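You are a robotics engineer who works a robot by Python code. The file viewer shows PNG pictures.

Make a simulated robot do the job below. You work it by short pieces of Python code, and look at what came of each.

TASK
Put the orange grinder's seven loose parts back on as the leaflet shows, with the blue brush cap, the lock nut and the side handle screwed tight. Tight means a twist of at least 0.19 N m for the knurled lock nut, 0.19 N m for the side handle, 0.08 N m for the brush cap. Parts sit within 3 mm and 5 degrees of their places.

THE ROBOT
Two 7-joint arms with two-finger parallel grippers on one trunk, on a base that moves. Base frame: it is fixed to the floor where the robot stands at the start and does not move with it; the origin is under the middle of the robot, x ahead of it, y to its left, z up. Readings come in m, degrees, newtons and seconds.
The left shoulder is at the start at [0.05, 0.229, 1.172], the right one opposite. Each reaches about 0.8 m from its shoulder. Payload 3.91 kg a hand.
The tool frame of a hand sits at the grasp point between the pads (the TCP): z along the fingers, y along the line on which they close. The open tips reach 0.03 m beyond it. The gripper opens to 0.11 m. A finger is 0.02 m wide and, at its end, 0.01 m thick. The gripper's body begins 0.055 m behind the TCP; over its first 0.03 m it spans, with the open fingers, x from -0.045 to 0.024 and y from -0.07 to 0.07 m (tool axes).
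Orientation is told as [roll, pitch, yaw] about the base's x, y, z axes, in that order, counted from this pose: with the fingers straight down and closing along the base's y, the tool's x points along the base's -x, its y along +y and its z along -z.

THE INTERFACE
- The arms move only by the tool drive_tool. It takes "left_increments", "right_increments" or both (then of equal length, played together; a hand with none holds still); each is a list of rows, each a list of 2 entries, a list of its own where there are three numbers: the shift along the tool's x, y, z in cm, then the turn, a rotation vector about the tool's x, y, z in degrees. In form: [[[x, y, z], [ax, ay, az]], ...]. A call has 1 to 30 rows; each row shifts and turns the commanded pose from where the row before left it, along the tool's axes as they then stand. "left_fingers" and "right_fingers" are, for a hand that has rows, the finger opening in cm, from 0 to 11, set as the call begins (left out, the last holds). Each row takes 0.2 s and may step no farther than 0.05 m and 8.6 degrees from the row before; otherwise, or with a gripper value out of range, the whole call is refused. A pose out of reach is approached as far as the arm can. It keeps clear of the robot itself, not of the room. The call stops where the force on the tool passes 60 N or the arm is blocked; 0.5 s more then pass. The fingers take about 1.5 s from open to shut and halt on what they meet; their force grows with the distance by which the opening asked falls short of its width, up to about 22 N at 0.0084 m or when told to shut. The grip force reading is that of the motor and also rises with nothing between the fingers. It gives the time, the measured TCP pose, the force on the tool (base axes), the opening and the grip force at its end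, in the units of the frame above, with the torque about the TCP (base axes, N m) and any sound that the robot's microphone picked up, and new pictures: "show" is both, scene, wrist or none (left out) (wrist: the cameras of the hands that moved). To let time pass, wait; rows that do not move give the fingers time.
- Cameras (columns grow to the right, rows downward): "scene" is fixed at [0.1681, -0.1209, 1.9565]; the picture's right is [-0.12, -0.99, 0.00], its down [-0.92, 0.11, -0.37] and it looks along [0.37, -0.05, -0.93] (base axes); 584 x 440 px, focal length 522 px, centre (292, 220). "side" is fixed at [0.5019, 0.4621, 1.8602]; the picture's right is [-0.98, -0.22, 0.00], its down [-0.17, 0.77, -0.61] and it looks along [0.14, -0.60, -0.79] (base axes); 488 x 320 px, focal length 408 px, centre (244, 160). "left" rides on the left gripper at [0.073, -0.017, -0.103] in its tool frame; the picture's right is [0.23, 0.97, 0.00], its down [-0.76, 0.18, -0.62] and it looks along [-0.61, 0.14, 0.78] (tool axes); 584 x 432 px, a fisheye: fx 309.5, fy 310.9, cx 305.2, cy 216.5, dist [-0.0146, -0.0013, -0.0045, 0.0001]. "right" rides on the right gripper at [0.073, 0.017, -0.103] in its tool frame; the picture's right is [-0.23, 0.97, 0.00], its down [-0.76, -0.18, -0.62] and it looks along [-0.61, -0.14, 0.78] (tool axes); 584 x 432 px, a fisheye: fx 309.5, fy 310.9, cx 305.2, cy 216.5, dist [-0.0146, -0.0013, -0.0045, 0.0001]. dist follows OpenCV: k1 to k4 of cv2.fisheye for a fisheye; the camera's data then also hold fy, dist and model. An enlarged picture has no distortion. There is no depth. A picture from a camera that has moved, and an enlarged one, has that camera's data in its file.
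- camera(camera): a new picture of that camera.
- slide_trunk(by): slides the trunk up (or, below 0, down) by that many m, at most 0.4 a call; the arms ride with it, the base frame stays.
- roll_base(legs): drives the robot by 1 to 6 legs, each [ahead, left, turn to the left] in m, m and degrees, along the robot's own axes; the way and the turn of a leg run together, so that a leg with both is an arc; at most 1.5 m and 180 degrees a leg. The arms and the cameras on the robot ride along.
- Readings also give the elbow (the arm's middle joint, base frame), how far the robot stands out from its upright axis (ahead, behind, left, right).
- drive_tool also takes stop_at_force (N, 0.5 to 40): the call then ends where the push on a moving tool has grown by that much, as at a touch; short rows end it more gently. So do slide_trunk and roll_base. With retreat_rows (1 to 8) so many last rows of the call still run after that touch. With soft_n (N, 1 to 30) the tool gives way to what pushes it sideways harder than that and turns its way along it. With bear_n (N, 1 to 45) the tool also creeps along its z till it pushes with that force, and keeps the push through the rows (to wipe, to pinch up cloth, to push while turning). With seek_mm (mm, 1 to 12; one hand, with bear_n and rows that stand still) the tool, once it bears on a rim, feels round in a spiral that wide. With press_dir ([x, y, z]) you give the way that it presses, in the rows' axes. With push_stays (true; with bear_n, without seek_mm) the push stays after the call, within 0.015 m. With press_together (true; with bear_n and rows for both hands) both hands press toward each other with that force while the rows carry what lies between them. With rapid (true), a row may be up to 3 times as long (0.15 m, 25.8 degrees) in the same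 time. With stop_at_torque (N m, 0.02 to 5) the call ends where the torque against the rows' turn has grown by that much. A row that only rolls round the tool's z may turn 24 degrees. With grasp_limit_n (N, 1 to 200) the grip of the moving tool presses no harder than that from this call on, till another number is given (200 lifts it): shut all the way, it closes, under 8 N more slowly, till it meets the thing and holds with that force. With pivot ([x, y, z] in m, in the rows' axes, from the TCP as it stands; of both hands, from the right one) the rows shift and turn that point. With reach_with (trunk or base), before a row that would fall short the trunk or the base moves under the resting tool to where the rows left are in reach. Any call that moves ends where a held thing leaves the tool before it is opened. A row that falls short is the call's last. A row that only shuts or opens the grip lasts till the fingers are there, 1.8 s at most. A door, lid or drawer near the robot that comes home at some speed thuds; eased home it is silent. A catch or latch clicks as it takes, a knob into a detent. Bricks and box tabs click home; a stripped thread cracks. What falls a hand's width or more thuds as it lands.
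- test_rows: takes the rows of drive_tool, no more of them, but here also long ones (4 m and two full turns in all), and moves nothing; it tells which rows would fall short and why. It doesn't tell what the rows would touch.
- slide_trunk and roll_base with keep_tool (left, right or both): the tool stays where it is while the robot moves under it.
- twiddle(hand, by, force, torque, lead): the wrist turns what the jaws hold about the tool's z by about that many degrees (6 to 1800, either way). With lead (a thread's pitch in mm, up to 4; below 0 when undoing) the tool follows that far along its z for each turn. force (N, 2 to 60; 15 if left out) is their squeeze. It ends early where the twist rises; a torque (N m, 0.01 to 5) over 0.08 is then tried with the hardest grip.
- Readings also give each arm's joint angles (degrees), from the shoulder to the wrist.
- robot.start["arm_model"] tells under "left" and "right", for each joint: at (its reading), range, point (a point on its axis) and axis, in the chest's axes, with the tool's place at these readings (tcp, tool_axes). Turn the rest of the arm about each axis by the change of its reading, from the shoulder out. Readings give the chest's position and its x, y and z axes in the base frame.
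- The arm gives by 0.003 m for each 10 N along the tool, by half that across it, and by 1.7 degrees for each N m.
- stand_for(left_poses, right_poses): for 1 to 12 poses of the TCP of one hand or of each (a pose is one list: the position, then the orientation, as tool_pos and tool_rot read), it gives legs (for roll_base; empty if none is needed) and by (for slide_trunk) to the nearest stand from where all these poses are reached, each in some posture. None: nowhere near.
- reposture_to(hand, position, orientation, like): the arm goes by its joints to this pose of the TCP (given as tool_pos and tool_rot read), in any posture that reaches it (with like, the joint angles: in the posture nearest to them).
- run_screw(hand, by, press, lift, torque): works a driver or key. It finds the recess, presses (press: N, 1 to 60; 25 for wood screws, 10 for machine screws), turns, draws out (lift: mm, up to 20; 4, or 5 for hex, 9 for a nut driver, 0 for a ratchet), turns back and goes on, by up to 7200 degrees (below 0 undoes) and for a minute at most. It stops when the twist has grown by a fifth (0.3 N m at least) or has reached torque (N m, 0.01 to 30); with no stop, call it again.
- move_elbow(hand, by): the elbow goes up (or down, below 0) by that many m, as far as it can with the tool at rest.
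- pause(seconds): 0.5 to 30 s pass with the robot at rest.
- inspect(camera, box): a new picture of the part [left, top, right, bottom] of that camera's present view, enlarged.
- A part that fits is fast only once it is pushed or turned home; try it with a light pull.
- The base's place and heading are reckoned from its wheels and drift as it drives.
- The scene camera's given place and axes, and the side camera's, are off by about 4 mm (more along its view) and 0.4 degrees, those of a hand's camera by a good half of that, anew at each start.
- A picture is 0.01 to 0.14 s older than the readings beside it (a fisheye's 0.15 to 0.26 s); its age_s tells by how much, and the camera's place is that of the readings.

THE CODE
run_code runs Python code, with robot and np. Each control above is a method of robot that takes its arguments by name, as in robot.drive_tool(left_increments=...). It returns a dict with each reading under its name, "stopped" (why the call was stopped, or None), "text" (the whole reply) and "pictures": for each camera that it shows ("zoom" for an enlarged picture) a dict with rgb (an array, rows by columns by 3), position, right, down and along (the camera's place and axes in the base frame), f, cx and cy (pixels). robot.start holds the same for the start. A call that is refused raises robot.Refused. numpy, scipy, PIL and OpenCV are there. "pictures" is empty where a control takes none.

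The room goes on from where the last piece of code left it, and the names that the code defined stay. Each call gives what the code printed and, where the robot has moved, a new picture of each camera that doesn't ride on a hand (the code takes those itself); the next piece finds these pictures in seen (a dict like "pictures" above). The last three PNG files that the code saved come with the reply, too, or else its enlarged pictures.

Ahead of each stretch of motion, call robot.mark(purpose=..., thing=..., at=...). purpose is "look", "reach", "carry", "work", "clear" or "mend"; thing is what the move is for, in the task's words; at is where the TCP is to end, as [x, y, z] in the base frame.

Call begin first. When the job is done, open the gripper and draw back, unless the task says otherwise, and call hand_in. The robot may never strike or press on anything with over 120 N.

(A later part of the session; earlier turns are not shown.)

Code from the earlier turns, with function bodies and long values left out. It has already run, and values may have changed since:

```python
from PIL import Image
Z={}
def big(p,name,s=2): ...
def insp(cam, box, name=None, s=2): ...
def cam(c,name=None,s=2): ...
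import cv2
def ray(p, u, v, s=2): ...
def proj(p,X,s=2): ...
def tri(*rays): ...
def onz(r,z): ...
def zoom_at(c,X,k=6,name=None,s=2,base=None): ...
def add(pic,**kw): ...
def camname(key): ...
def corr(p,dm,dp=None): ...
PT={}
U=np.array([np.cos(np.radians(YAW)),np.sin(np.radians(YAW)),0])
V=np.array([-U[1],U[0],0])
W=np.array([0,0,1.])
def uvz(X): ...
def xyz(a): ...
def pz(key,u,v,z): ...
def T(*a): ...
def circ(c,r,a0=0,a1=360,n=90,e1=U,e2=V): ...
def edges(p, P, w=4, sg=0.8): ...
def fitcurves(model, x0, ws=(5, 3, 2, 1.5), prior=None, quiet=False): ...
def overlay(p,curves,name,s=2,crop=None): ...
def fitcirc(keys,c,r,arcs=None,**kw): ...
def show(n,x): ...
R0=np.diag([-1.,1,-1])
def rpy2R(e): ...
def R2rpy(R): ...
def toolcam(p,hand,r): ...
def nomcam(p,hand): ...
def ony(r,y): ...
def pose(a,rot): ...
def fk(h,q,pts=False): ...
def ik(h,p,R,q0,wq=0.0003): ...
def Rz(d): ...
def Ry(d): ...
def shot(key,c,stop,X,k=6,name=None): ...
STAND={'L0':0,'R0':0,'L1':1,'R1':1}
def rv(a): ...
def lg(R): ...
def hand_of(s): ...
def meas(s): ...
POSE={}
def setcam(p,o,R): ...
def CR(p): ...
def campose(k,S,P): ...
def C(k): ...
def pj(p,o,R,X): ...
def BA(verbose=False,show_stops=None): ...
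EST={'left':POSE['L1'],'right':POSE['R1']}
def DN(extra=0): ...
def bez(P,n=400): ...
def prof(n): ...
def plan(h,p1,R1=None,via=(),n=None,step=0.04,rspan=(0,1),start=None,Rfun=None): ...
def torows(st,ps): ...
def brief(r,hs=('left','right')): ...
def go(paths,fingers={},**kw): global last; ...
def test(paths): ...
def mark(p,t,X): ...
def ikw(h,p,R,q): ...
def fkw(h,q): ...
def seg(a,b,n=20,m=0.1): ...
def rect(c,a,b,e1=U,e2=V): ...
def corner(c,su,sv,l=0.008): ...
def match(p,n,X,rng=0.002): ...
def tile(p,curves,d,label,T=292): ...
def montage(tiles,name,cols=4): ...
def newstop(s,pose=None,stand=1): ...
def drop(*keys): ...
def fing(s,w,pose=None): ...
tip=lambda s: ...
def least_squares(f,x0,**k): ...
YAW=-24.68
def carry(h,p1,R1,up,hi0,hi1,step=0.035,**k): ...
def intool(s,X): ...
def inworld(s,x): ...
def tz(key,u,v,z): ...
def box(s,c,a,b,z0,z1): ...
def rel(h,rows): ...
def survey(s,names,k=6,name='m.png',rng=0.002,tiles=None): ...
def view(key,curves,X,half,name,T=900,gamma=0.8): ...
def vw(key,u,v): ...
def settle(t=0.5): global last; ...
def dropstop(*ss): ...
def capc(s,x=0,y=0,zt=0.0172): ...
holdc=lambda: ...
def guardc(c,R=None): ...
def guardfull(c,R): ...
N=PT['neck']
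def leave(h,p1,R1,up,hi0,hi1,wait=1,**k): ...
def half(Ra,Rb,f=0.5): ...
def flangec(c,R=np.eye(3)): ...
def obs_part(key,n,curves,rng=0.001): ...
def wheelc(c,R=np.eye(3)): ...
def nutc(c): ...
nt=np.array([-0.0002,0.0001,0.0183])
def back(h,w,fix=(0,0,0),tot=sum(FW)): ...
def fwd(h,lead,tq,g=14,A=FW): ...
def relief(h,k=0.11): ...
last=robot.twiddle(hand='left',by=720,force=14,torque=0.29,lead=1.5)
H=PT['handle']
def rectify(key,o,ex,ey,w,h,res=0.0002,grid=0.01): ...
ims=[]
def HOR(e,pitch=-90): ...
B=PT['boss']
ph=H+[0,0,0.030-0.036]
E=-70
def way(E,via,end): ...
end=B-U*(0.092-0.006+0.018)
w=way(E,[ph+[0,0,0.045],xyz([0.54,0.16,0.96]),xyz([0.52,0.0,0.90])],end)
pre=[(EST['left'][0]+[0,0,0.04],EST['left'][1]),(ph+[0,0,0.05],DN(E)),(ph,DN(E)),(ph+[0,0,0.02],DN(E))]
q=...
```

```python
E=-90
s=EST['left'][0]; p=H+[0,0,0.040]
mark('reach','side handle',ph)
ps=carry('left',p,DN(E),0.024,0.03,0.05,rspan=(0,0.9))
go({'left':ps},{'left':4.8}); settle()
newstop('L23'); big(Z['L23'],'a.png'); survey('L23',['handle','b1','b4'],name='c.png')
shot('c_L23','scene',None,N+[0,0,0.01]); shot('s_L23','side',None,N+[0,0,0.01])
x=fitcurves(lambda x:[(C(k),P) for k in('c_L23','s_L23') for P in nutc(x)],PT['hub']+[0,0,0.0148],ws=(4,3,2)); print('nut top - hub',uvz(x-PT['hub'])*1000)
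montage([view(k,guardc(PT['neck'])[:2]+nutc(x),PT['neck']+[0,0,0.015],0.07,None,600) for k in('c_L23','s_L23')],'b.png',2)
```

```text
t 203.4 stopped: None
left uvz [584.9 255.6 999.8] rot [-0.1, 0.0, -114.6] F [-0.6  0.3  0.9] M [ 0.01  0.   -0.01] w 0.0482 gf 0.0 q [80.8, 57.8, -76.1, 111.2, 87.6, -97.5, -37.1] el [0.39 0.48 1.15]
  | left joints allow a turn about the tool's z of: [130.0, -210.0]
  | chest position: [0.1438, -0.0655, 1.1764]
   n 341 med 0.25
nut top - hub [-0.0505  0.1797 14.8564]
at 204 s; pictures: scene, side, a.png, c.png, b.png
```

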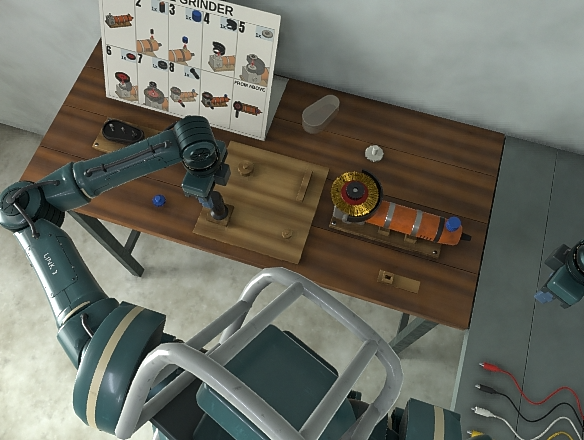

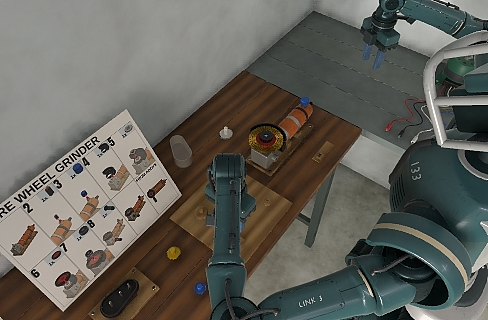

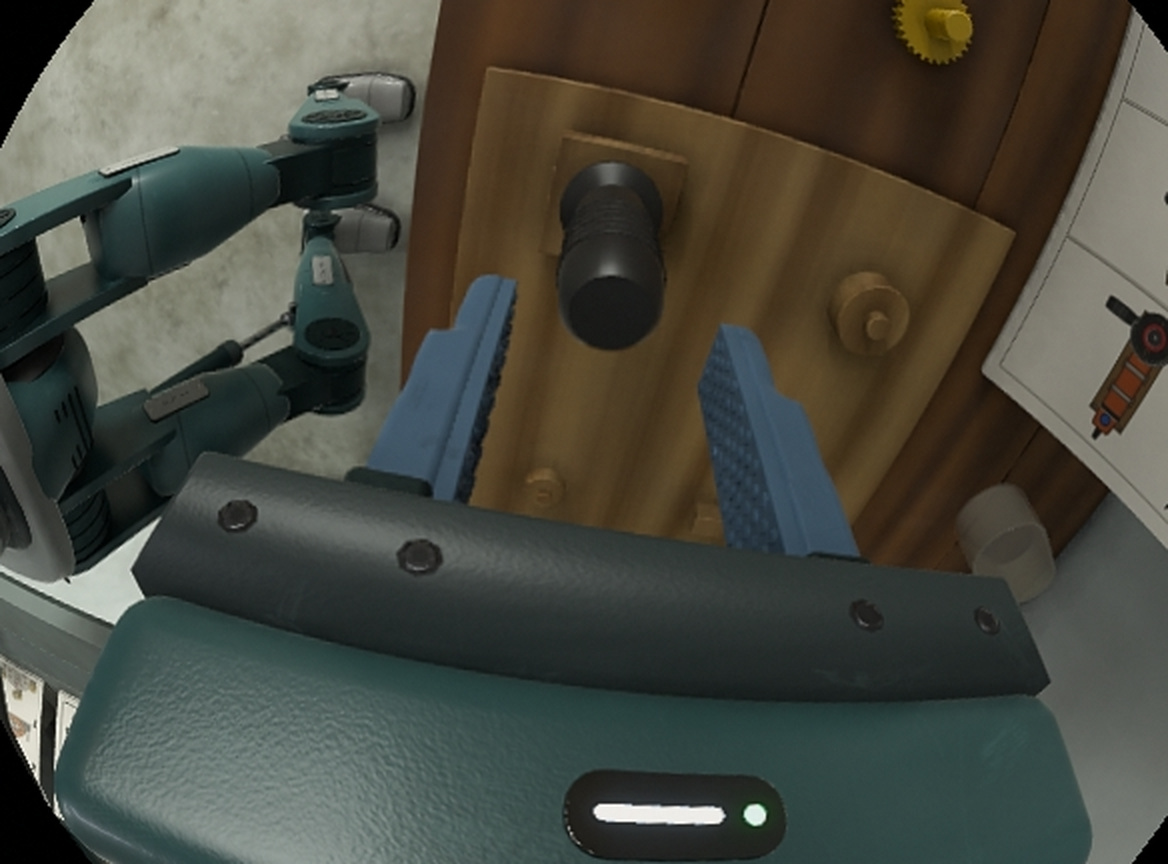

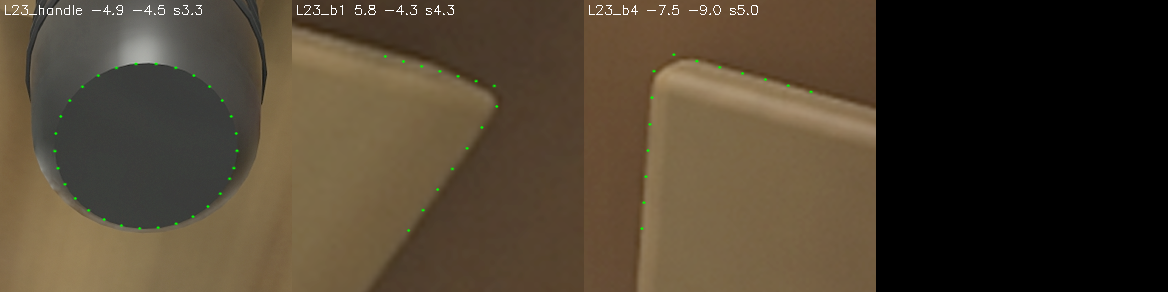

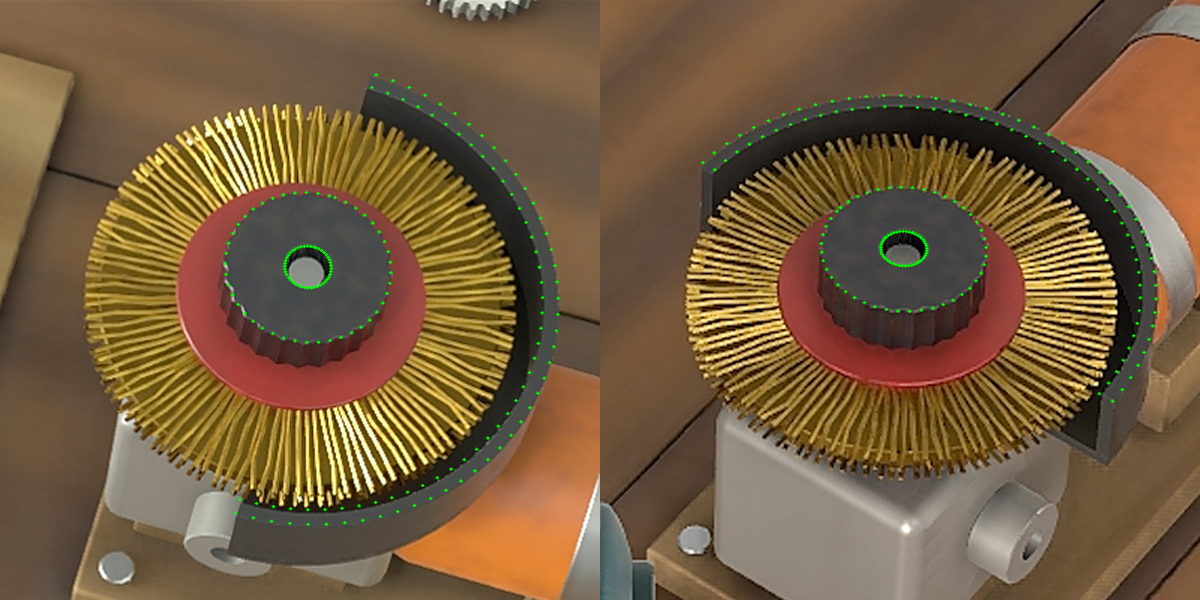

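```python
drop('L23_b1','L23_b4'); dropstop('L19','L18')
shot('L23_f','left','L23',H-[0,0,0.05],3.5); shot('c_L23h','scene',None,H-[0,0,0.04])
BA(); H=PT['handle']; print('handle in tool',intool('L23',H)*1000)
def handlec(e,a):
    e1=np.cross(a,V); e1/=np.linalg.norm(e1); e2=np.cross(a,e1)
    return [circ(e+a*d,r,e1=e1,e2=e2) for d,r in[(0,.011),(.089,.020),(.092,.020)]]
overlay(C('L23_f'),handlec(H,-W),'a.png')
montage([view(k,handlec(H,-W)+fing('L23',0.0482),H-[0,0,0.045],0.055,None,600) for k in('c_L23h','l0_handle')],'b.png',2)
```

```text
nfev 9 4
scene [-0.5   3.61 -1.28] [-0.09 -0.1   0.05] sd [1.28 1.28 0.99]
side [0.87 2.8  1.81] [-0.06  0.07  0.09] sd [1.47 1.52 1.35]
left [-0.27  0.24  0.48] [ 0.36 -0.13  0.08] sd [0.18 0.17 0.34]
right [-1.49 -0.77  0.76] [0.33 0.15 0.24] sd [0.24 0.24 0.32]
fing [-0.2354 -0.0142] drift [array([ 0.3994, -0.7715,  1.2924])]
L9 [ 678.21  -26.09 1005.21] [ 0.1   0.24 10.21] vs reading [-2.  -0.   0.1]
L11 [709.58 251.54 920.2 ] [-0.03  0.21 65.31] vs reading [-1.3  0.6  0.4]
L14 [ 679.17  -14.07 1005.27] [-0.12  0.12 65.29] vs reading [-0.3  0.   0.4]
L23 [ 585.29  255.55 1000.63] [  -0.05    0.04 -114.68] vs reading [0.3 0.2 0.6]
res s_p b1 [ 0.5 -2.6]
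cost 90.5 yaw -24.70302559742423 t 3.8
handle in tool [ 0.0947 -0.2783 41.1425]
at 204 s; pictures: a.png, b.png
```

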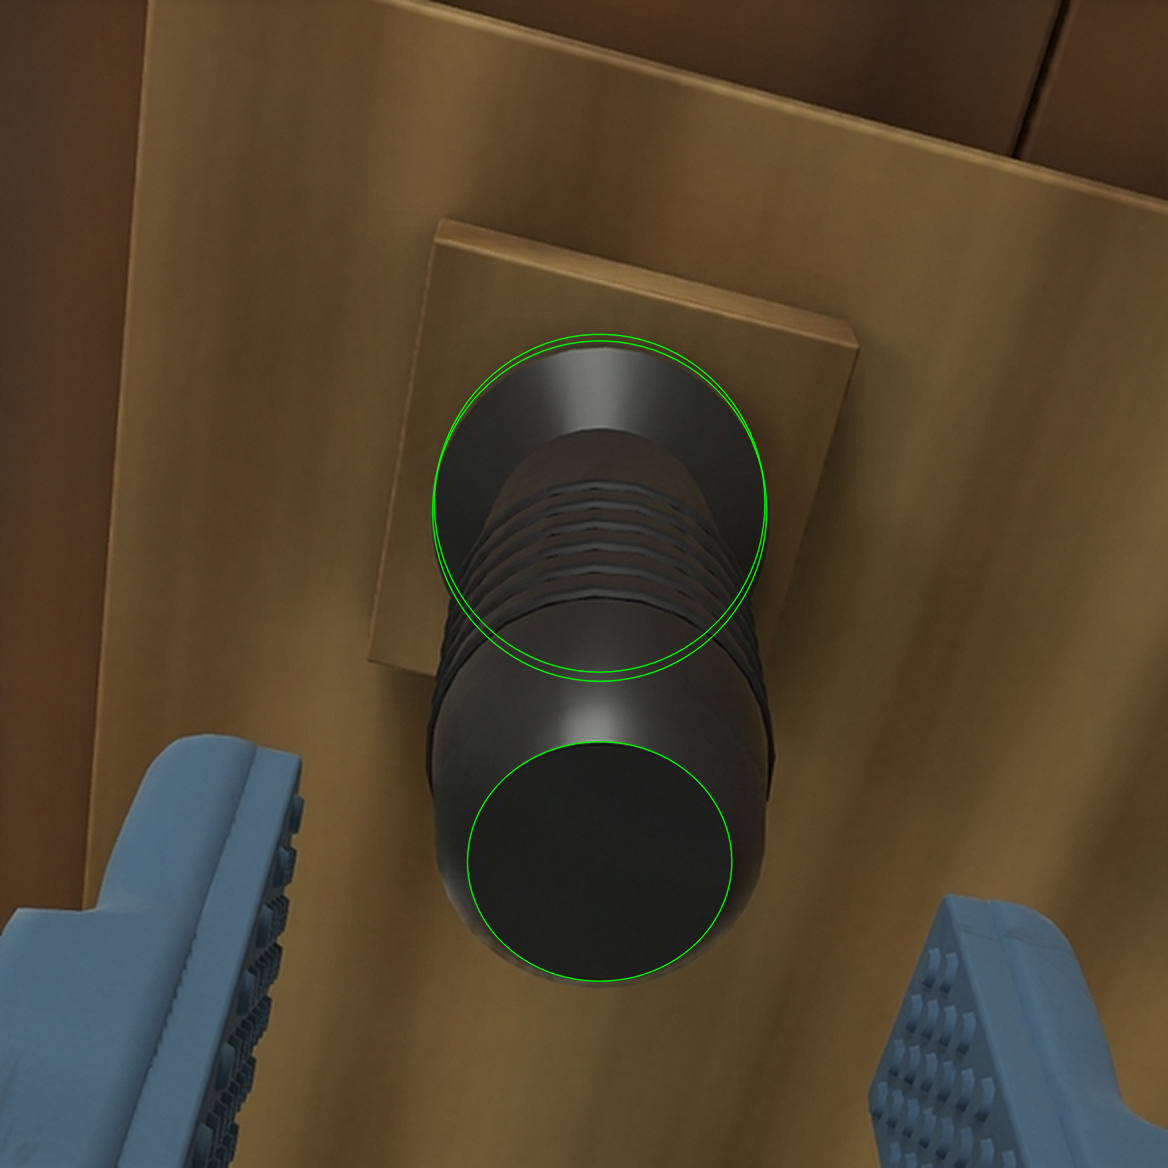

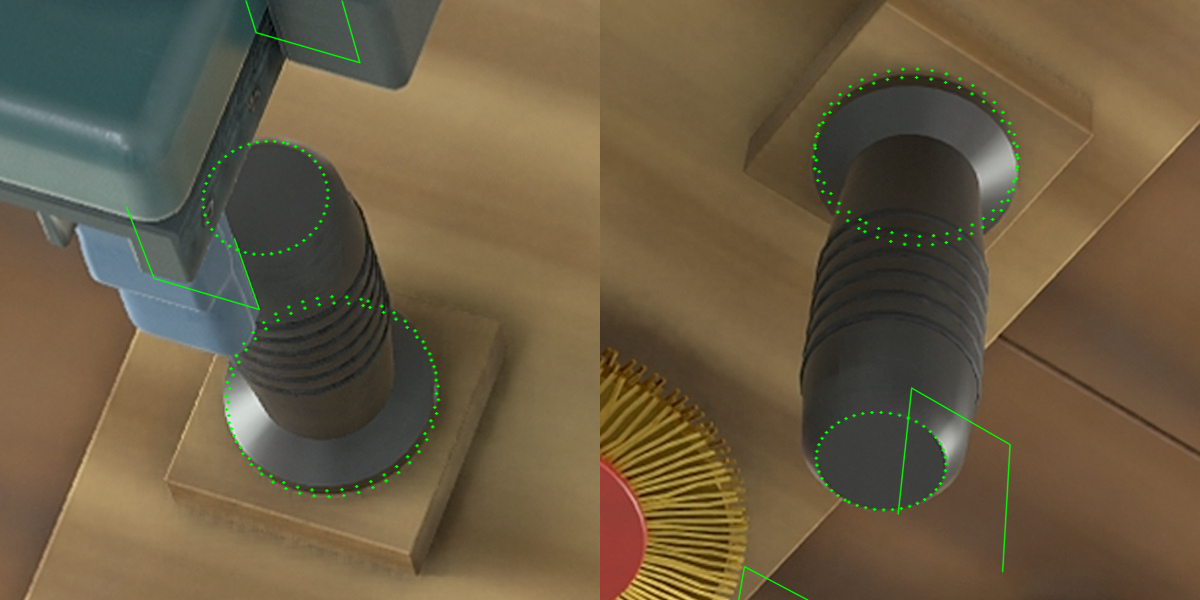

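```python
x=fitcurves(lambda x:[(C(k),circ(H-W*x[0],x[1],*a)) for k,a in(('c_L23h',(110,290)),('l0_handle',(110,310)),('s_p',(50,210)),('L11',(-130,60)))],[0.086,0.020],ws=(2,1.5,1.5)); print(x)
DC,RC=x
def handlec(e,a):
    e1=np.cross(a,V); e1/=np.linalg.norm(e1); e2=np.cross(a,e1)
    return [circ(e+a*d,r,e1=e1,e2=e2) for d,r in[(0,.011),(DC,RC),(.090,RC)]]
EST['left']=(POSE['L23'][0],DN(E)); ph=H+[0,0,0.030-0.036]
go({'left':plan('left',ph,DN(E),n=6)},{'left':4.2})
go({'left':rel('left',[(0,0,0)])},{'left':0},grasp_limit_n=200); settle(); brief(last,('left',))
newstop('L24',EST['left']); STAND.pop('L24')
shot('L24_f','left','L24',H-[0,0,0.03],2.5); overlay(C('L24_f'),handlec(H,-W),'a.png')
shot('c_L24','scene',None,H-[0,0,0.04]); view('c_L24',handlec(H,-W)+fing('L24',last['left_gripper_width']),H-[0,0,0.045],0.055,'b.png');
```

```text
n 327 med 0.25
[0.0859 0.0201]
t 205.6 stopped: None
left uvz [585.5 256.2 952.5] rot [0.0, 0.0, -114.6] F [ 0.2  0.3 -0.5] M [ 0.02 -0.04  0.02] w 0.0423 gf 0.1 q [76.3, 58.0, -79.9, 110.9, 82.7, -91.1, -37.6] el [0.39 0.48 1.14]
  | left joints allow a turn about the tool's z of: [130.0, -210.0]
  | chest position: [0.1446, -0.0658, 1.1778]
t 206.1 stopped: None
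left uvz [585.5 256.3 952.5] rot [0.0, 0.0, -114.6] F [0.1 0.8 0.2] M [-0.   -0.02  0.  ] w 0.029 gf 22.1 q [76.2, 58.0, -79.9, 110.9, 82.7, -91.1, -37.6] el [0.39 0.48 1.14]
  | left joints allow a turn about the tool's z of: [130.0, -210.0]
  | chest position: [0.1446, -0.0657, 1.1778]
t 206.6 stopped: None
left uvz [585.5 256.3 952.5] rot [0.0, 0.0, -114.6] F [-0.9  0.  -0.3] M [-0.04  0.01 -0.02] w 0.029 gf 21.7 q [76.2, 58.1, -79.9, 111.0, 82.6, -91.1, -37.6] el [0.39 0.48 1.14]
  | chest position: [0.1446, -0.0657, 1.1778]
at 207 s; pictures: scene, side, a.png, b.png
```

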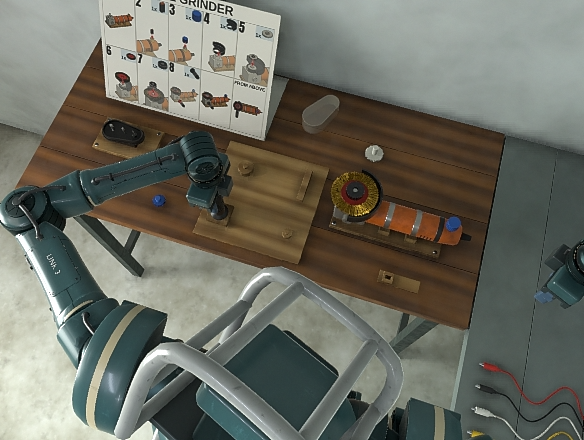

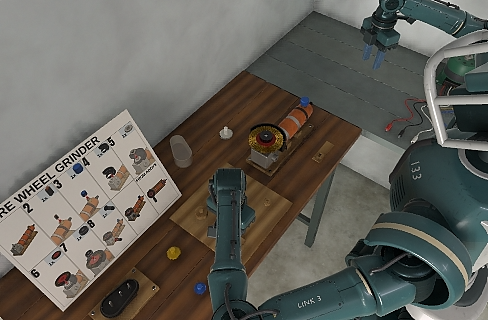

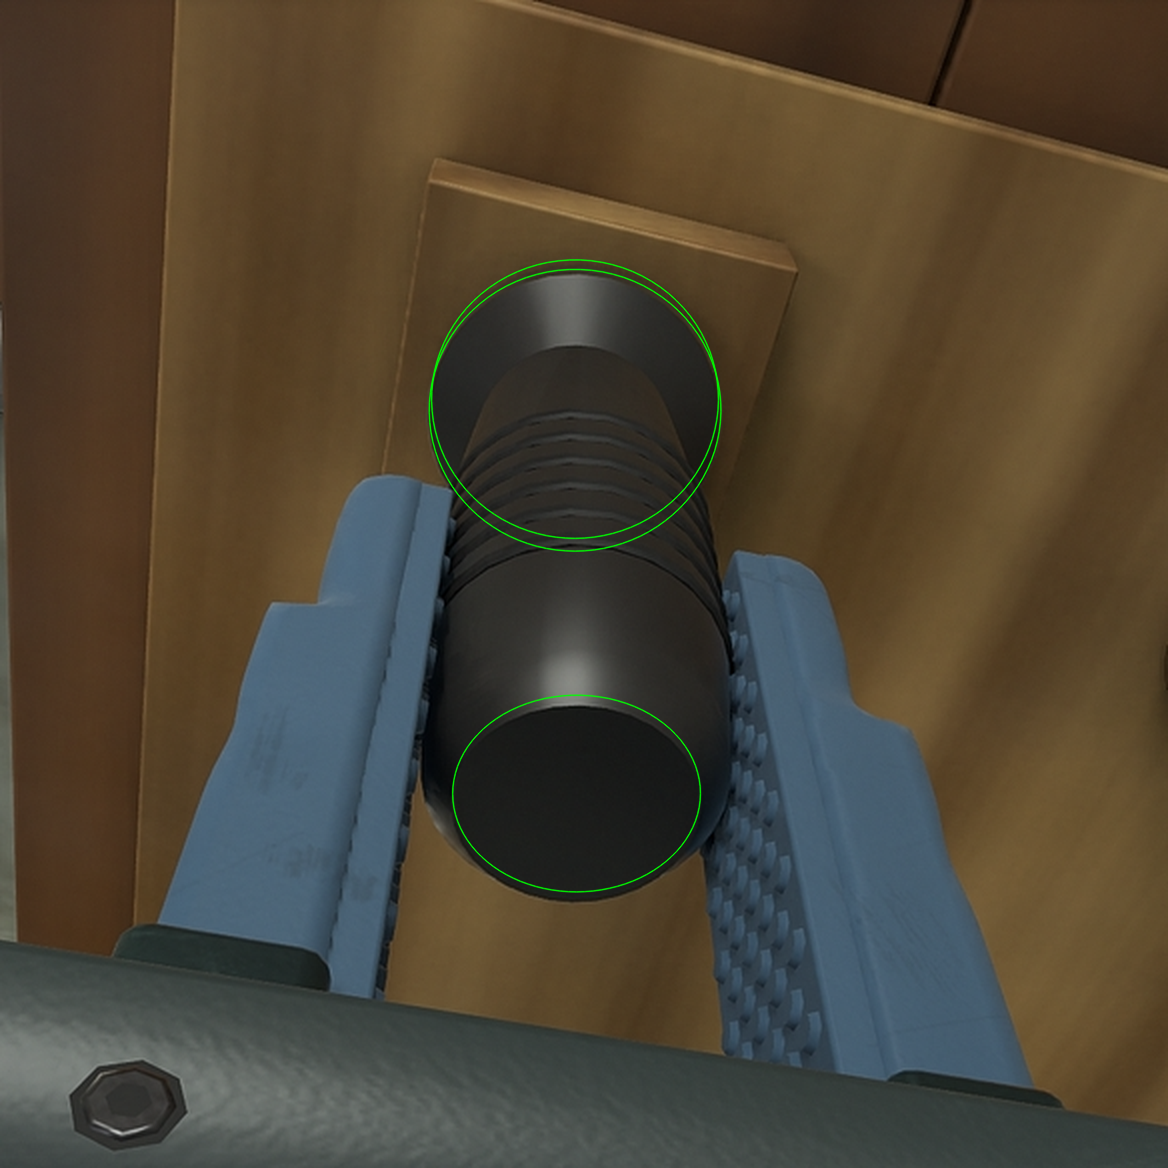

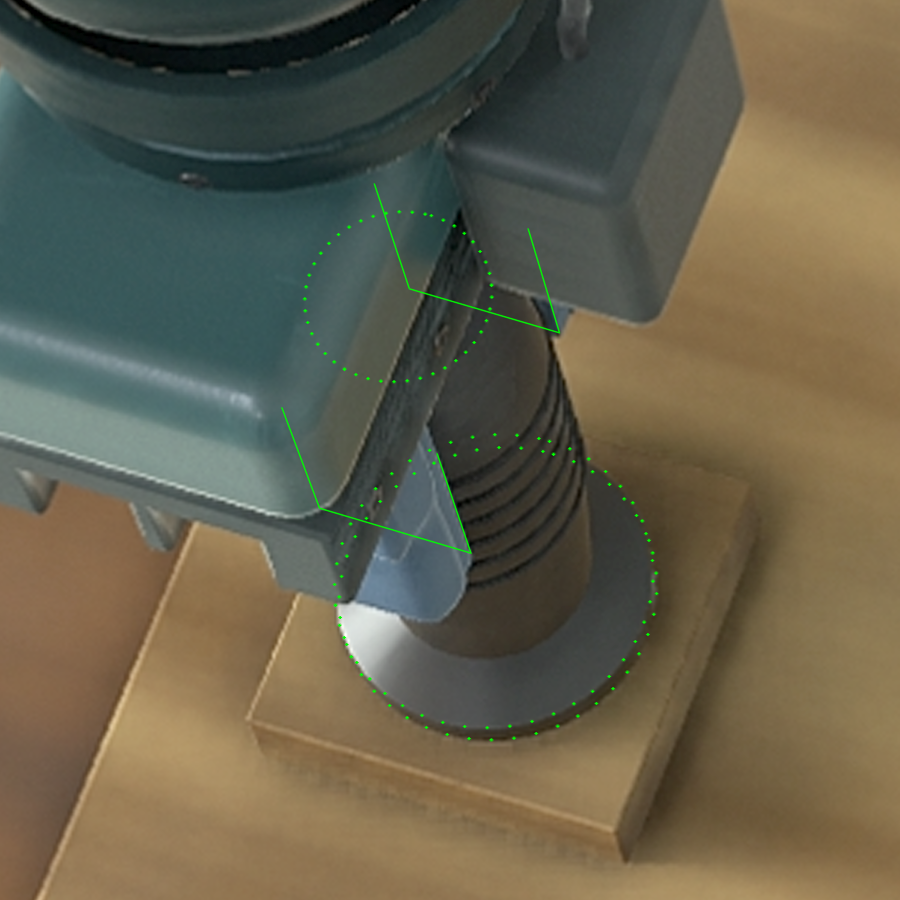

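```python
B=PT['boss']; s=EST['left'][0]; end=B-U*0.107
up=[(s+[0,0,z],DN(E)) for z in(0.002,0.008,0.017,0.027)]
w=plan('left',end,HOR(E),via=[s+[0,0,0.07],xyz([0.545,0.16,0.975]),xyz([0.52,0.0,0.905])],start=up[-1],step=0.03,rspan=(0.02,0.88))
for p,R in w: print((uvz(p)*1000).round(0),'tip',(uvz(p+R[:,2]*0.098)*1000).round(0),'body low',(uvz(p+R@[0,-0.07,-0.055])*1000).round(0))
res=robot.test_rows(left_increments=torows(EST['left'],up+w+[(end+U*0.022,HOR(E))]))['text']; print(res)
if res.startswith('every row'):
    mark('carry','side handle',B-U*0.088)
    go({'left':up+w}); settle(); brief(last,('left',))
    newstop('L25'); big(Z['L25'],'a.png')
    shot('c_L25','scene',None,B-U*0.03,6,'b.png'); shot('s_L25','side',None,B-U*0.03,6,'c.png')
```

```text
[585. 255. 985.] tip [585. 255. 887.] body low [ 515.  255. 1040.]
[582. 247. 994.] tip [588. 247. 896.] body low [ 508.  247. 1044.]
[575. 228. 995.] tip [593. 228. 898.] body low [ 496.  228. 1036.]
[568. 206. 990.] tip [599. 206. 897.] body low [ 484.  206. 1019.]
[562. 184. 982.] tip [606. 184. 895.] body low [ 475.  184. 1001.]
[556. 162. 975.] tip [611. 162. 894.] body low [467. 162. 980.]
[551. 141. 966.] tip [617. 141. 894.] body low [462. 141. 960.]
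[546. 119. 957.] tip [621. 119. 895.] body low [459. 119. 939.]
[542.  98. 948.] tip [625.  98. 896.] body low [458.  98. 918.]
[538.  76. 939.] tip [627.  76. 899.] body low [459.  76. 897.]
[534.  54. 930.] tip [628.  54. 903.] body low [462.  54. 878.]
[531.  33. 920.] tip [628.  33. 907.] body low [467.  33. 859.]
[529.  11. 911.] tip [627.  11. 911.] body low [474.  11. 841.]
[528.  -8. 903.] tip [626.  -8. 903.] body low [473.  -8. 833.]
[529. -20. 899.] tip [627. -20. 899.] body low [474. -20. 829.]
[531. -24. 897.] tip [629. -24. 897.] body low [476. -24. 827.]
every row is in reach
t 211.1 stopped: None
left uvz [530.8 -23.6 898. ] rot [89.8, -0.1, -114.8] F [ 0.3  0.  -0.1] M [-0.    0.05 -0.02] w 0.029 gf 21.8 q [41.9, 10.3, -106.3, 106.1, -50.8, -105.8, 6.2] el [0.41 0.27 0.94]
  | left joints allow a turn about the tool's z of: [180.0, -180.0]
  | chest position: [0.1448, -0.0656, 1.1766]
t 211.6 stopped: None
left uvz [531.  -23.4 897.9] rot [89.9, 0.0, -114.8] F [-0.1 -0.3 -0.8] M [-0.    0.03 -0.01] w 0.029 gf 22.1 q [41.9, 10.3, -106.3, 106.0, -50.8, -105.8, 6.2] el [0.41 0.26 0.94]
  | chest position: [0.1447, -0.0655, 1.1767]
at 212 s; pictures: scene, side, a.png, b.png, c.png
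```

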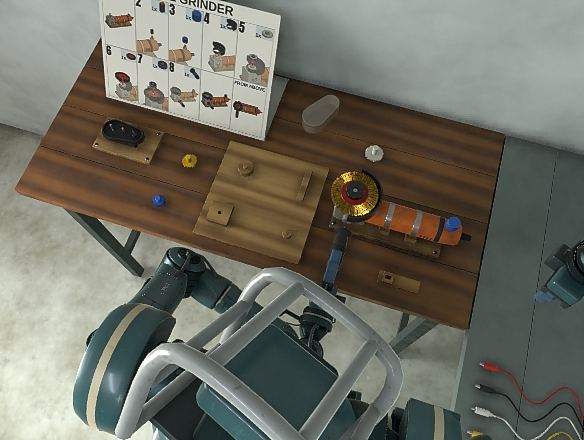

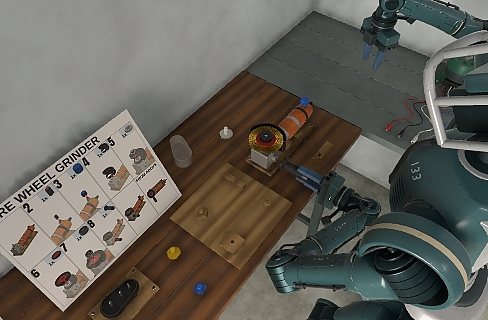

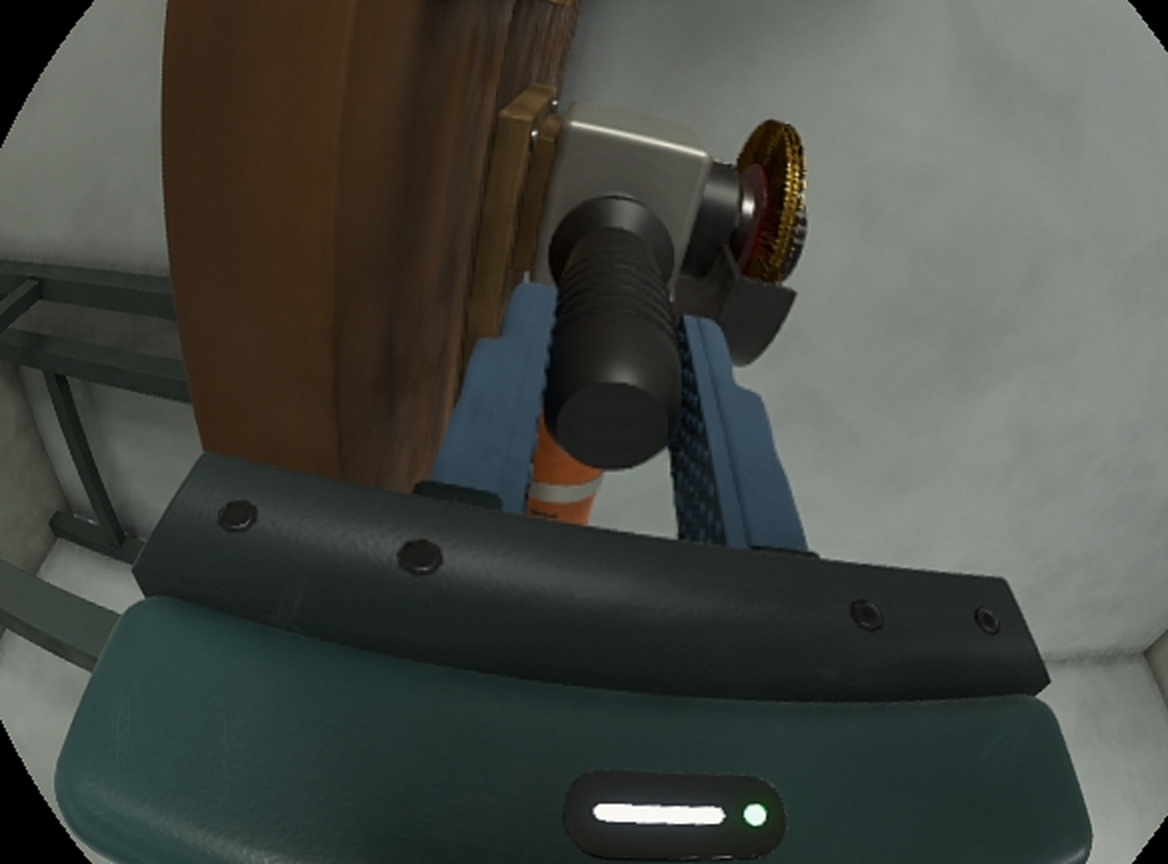

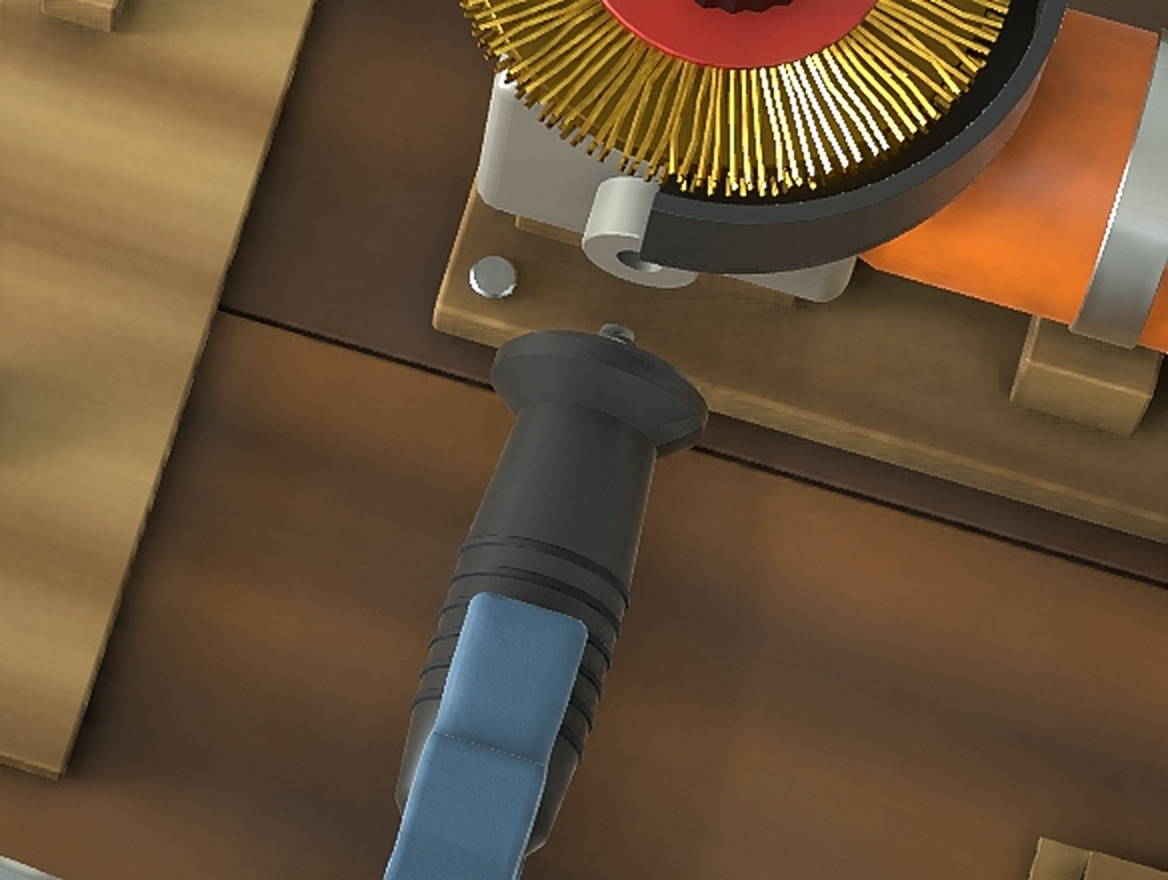

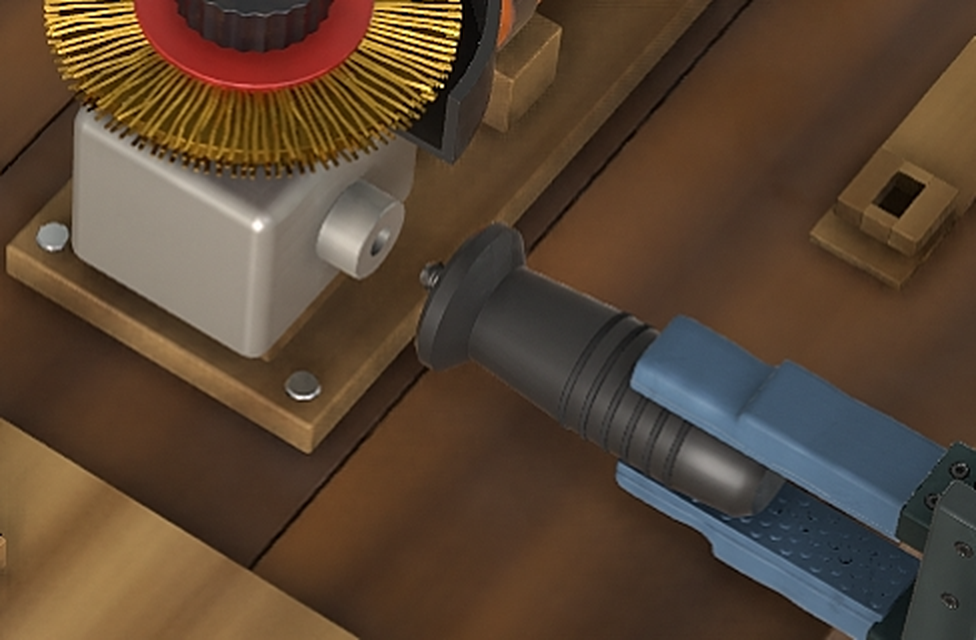

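```python
def ax(a,b): v=U+V*a+W*b; return v/np.linalg.norm(v)
def ring(c,a,r,a0=0,a1=360,n=90):
    e1=np.cross(W,a); e1/=np.linalg.norm(e1); return circ(c,r,a0,a1,n,e1=e1,e2=np.cross(a,e1))   # 0 = +v, 90 = up
def hfit(s,c0):
    kc,ks,kh='c_'+s,'s_'+s,s+'_f'
    if kh not in Z: shot(kh,'left',s,inworld(s,[0,0,0.025]),2.5)
    e0=inworld(s,[-0.0005,0,-0.0067])
    y=fitcurves(lambda x:[(C(kh),ring(x[:3],ax(*x[3:]*10),.011)),(C(kh),ring(x[:3]+ax(*x[3:]*10)*DC,ax(*x[3:]*10),RC,-115,90))],[*e0,0,-0.002],ws=(10,6,3,2))
    print('hand cam: end in tool',intool(s,y[:3])*1000,'collar in tool',intool(s,y[:3]+ax(*y[3:]*10)*DC)*1000,'tilt deg',np.degrees(y[3:]*10))
    a=ax(*y[3:]*10)
    mdl=lambda x:[(C(kc),ring(x[:3]+a*x[3],a,RC,15,170)),(C(kc),ring(x[:3],a,RC,-35,5,25)),(C(kc),ring(x[:3],a,RC,178,218,25)),
                  (C(ks),ring(x[:3]+a*x[3],a,RC,-22,134)),(C(ks),ring(x[:3],a,RC,-70,-34,20)),(C(ks),ring(x[:3],a,RC,146,182,20))]
    x=fitcurves(mdl,[*(c0 if c0 is not None else y[:3]+a*DC),0.004],ws=(5,3,2,1.5),prior=[1,1,1,0.001])
    print('fixed cams: collar - boss',uvz(x[:3]-PT['boss'])*1000,'thick',x[3]*1000,'| by reading',uvz(y[:3]+a*DC-PT['boss'])*1000)
    cs=[ring(x[:3],a,RC),ring(x[:3]+a*x[3],a,RC),ring(x[:3]+a*(x[3]+0.010),a,0.003),ring(PT['boss'],U,0.0043),ring(PT['boss'],U,0.0107),ring(x[:3]-a*DC,a,.011)]
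    montage([view(k,cs,x[:3]+U*0.01,0.03,None,600) for k in(kc,ks)],'b.png',2)
    overlay(C(kh),[ring(y[:3],a,.011),ring(y[:3]+a*DC,a,RC)],'a.png')
    return x,a
xh,ah=hfit('L25',None)
```

```text
n 172 med 0.25
hand cam: end in tool [ 0.044  -0.0143 -7.2636] collar in tool [ 1.039  -0.3546 78.6567] tilt deg [ 0.5519 -0.3873]
   n 188 med 0.37
fixed cams: collar - boss [-29.2409   2.4351   2.2274] thick 4.245487453983673 | by reading [-28.3978   1.9318  -0.4352]
at 212 s; pictures: b.png, a.png
```

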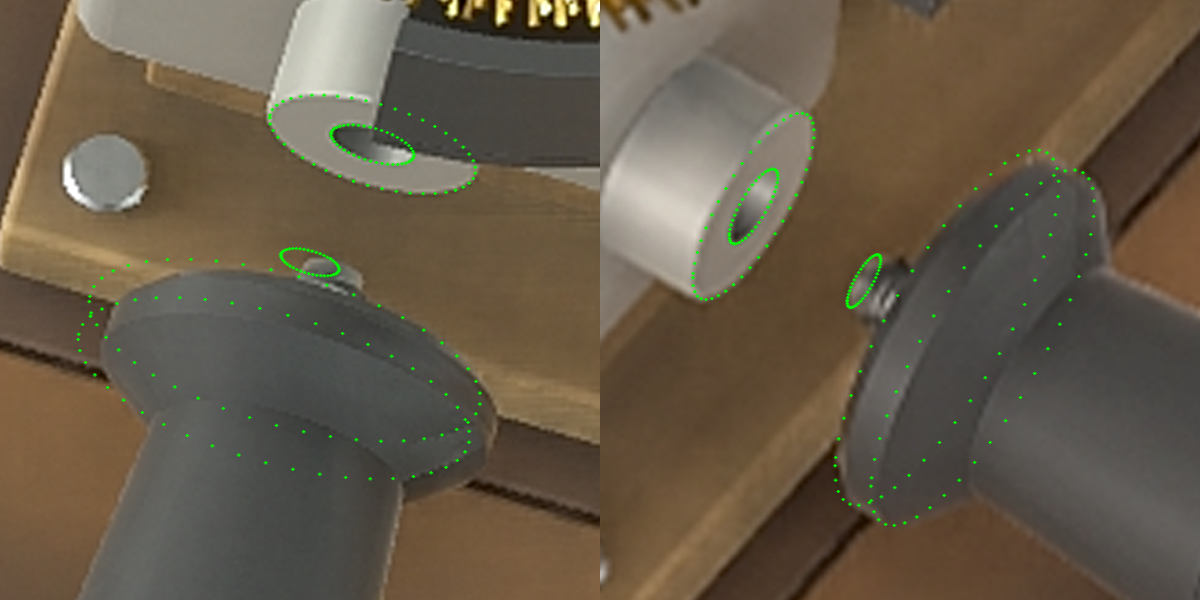

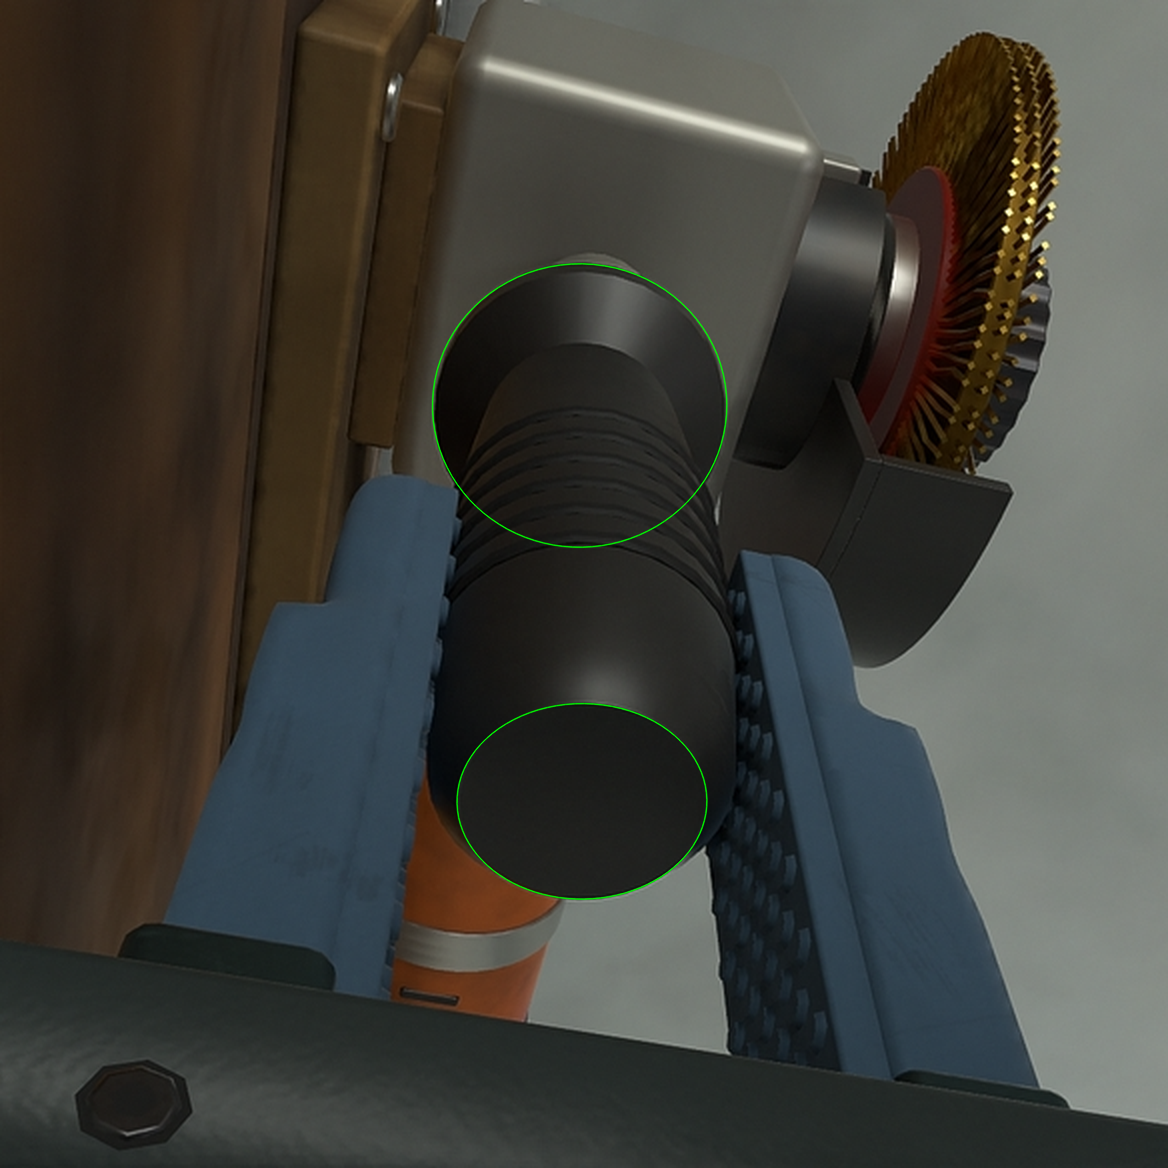

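```python
def hfit2(s,c0,a=ax(0,-0.005),show=True):
    kc,ks='c_'+s,'s_'+s
    mdl=lambda x:[(C(kc),ring(x[:3]+a*x[3],a,RC,15,170)),(C(kc),ring(x[:3],a,RC,-35,218)),
                  (C(ks),ring(x[:3]+a*x[3],a,RC,-22,134)),(C(ks),ring(x[:3],a,RC,-70,182))]
    x=fitcurves(mdl,[*c0,0.003],ws=(3,2,1.5,1.2),prior=[1,1,1,0.001])
    print('collar - boss',uvz(x[:3]-PT['boss'])*1000,'thick',x[3]*1000)
    cs=[ring(x[:3],a,RC),ring(x[:3]+a*x[3],a,RC),ring(x[:3]+a*(x[3]+0.010),a,0.003),ring(PT['boss'],U,0.0043),ring(PT['boss'],U,0.0107),ring(x[:3]-a*DC,a,.011)]
    montage([view(k,cs,x[:3]+U*0.01,0.03,None,600) for k in(kc,ks)],'b.png',2)
    return x
xh=hfit2('L25',B+xyz([-0.0285,-0.0003,-0.0004]))
xb=fitcurves(lambda x:[(C('c_L25'),ring(x[:3],U,x[3],-150,80)),(C('s_L25'),ring(x[:3],U,x[3])),(C('c_head'),ring(x[:3],U,x[3])),(C('l1_head'),ring(x[:3],U,x[3])),(C('l0_head'),ring(x[:3],U,x[3]))],[*B,0.0107],ws=(2,1.5,1.2)); print(uvz(xb[:3]-B)*1000,xb[3])
shot('L25_z','left','L25',B,6); view('L25_z',[ring(B+U*0.012,U,0.011),ring(xh[:3],U,RC),ring(xh[:3]+U*xh[3],U,RC)],B,0.035,'a.png');
```

```text
n 289 med 0.23
collar - boss [-28.9025   0.1859  -1.4705] thick 3.9968779648964623
   n 414 med 0.08
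[-0.063   0.0679  0.0993] 0.010580485196993979
at 212 s; pictures: b.png, a.png
```

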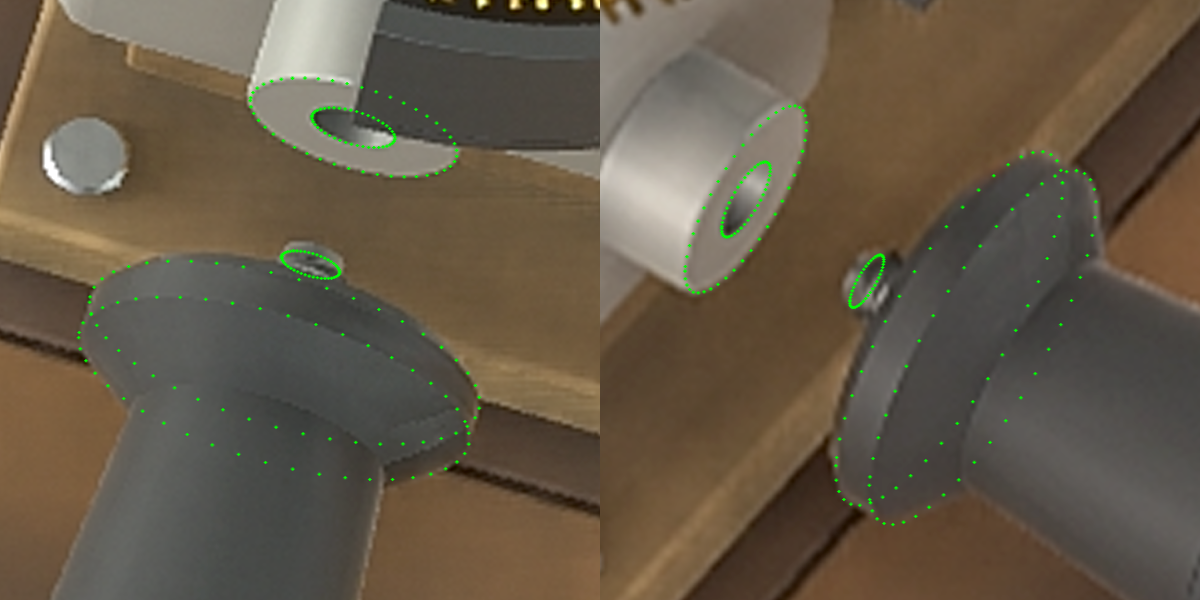

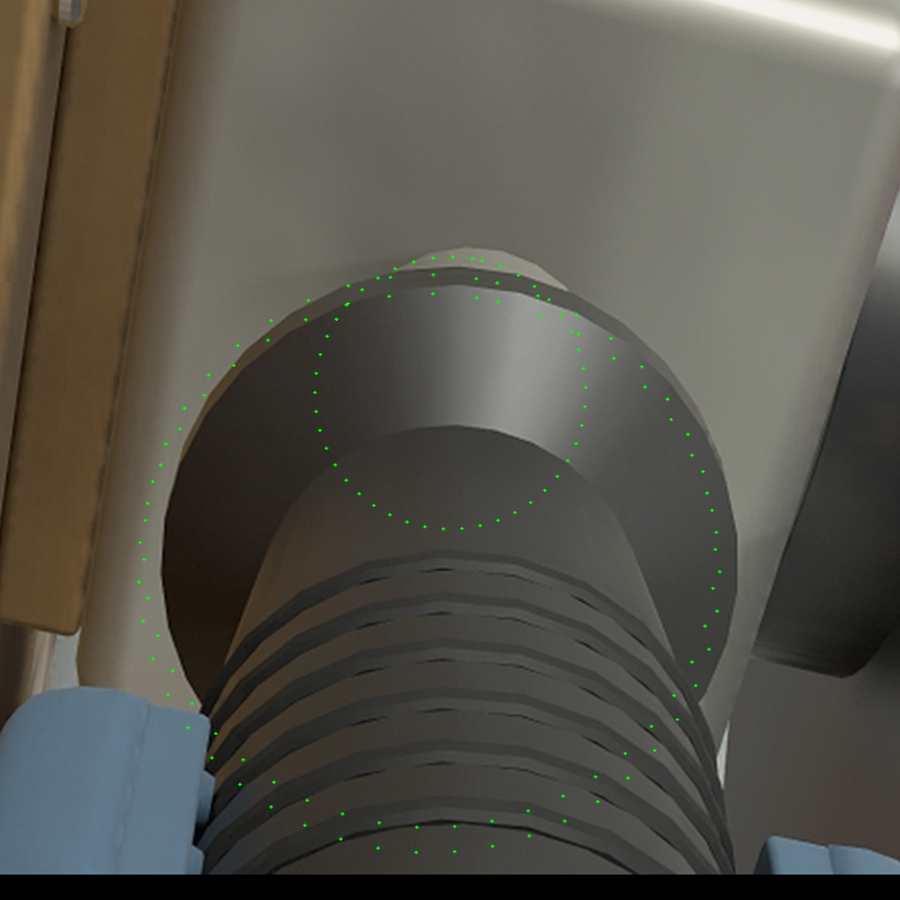

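```python
t,R=EST['left']=POSE['L25']; STAND.pop('L25')
tipw=t+R[:,2]*0.094; Rc=rv(-V*np.radians(0.35))
t1=tipw+xyz([0.0108,-0.0001,0.00165])+Rc@(t-tipw)
go({'left':plan('left',t1,Rc@R,n=3)}); settle()
newstop('L26'); STAND.pop('L26')
shot('c_L26','scene',None,B-U*0.03,6); shot('s_L26','side',None,B-U*0.03,6)
xh=hfit2('L26',B+xyz([-0.018,0,0]))
shot('L26_z','left','L26',B,6); view('L26_z',[ring(B+U*0.012,U,0.011),ring(xh[:3],U,RC),ring(xh[:3]+U*xh[3],U,RC)],B,0.035,'a.png');
```

```text
t 212.4 stopped: None
left uvz [542.7 -24.9 898.2] rot [90.3, 0.0, -114.8] F [-0.2  0.5 -0.7] M [0.02 0.03 0.02] w 0.029 gf 21.8 q [38.4, 11.4, -101.2, 104.7, -53.9, -100.8, 3.9] el [0.4  0.27 0.94]
  | left joints allow a turn about the tool's z of: [190.0, -180.0]
  | chest position: [0.1447, -0.0655, 1.1767]
   n 301 med 0.2
collar - boss [-17.3939  -0.7314  -0.2276] thick 4.015284059560616
at 213 s; pictures: scene, side, b.png, a.png
```

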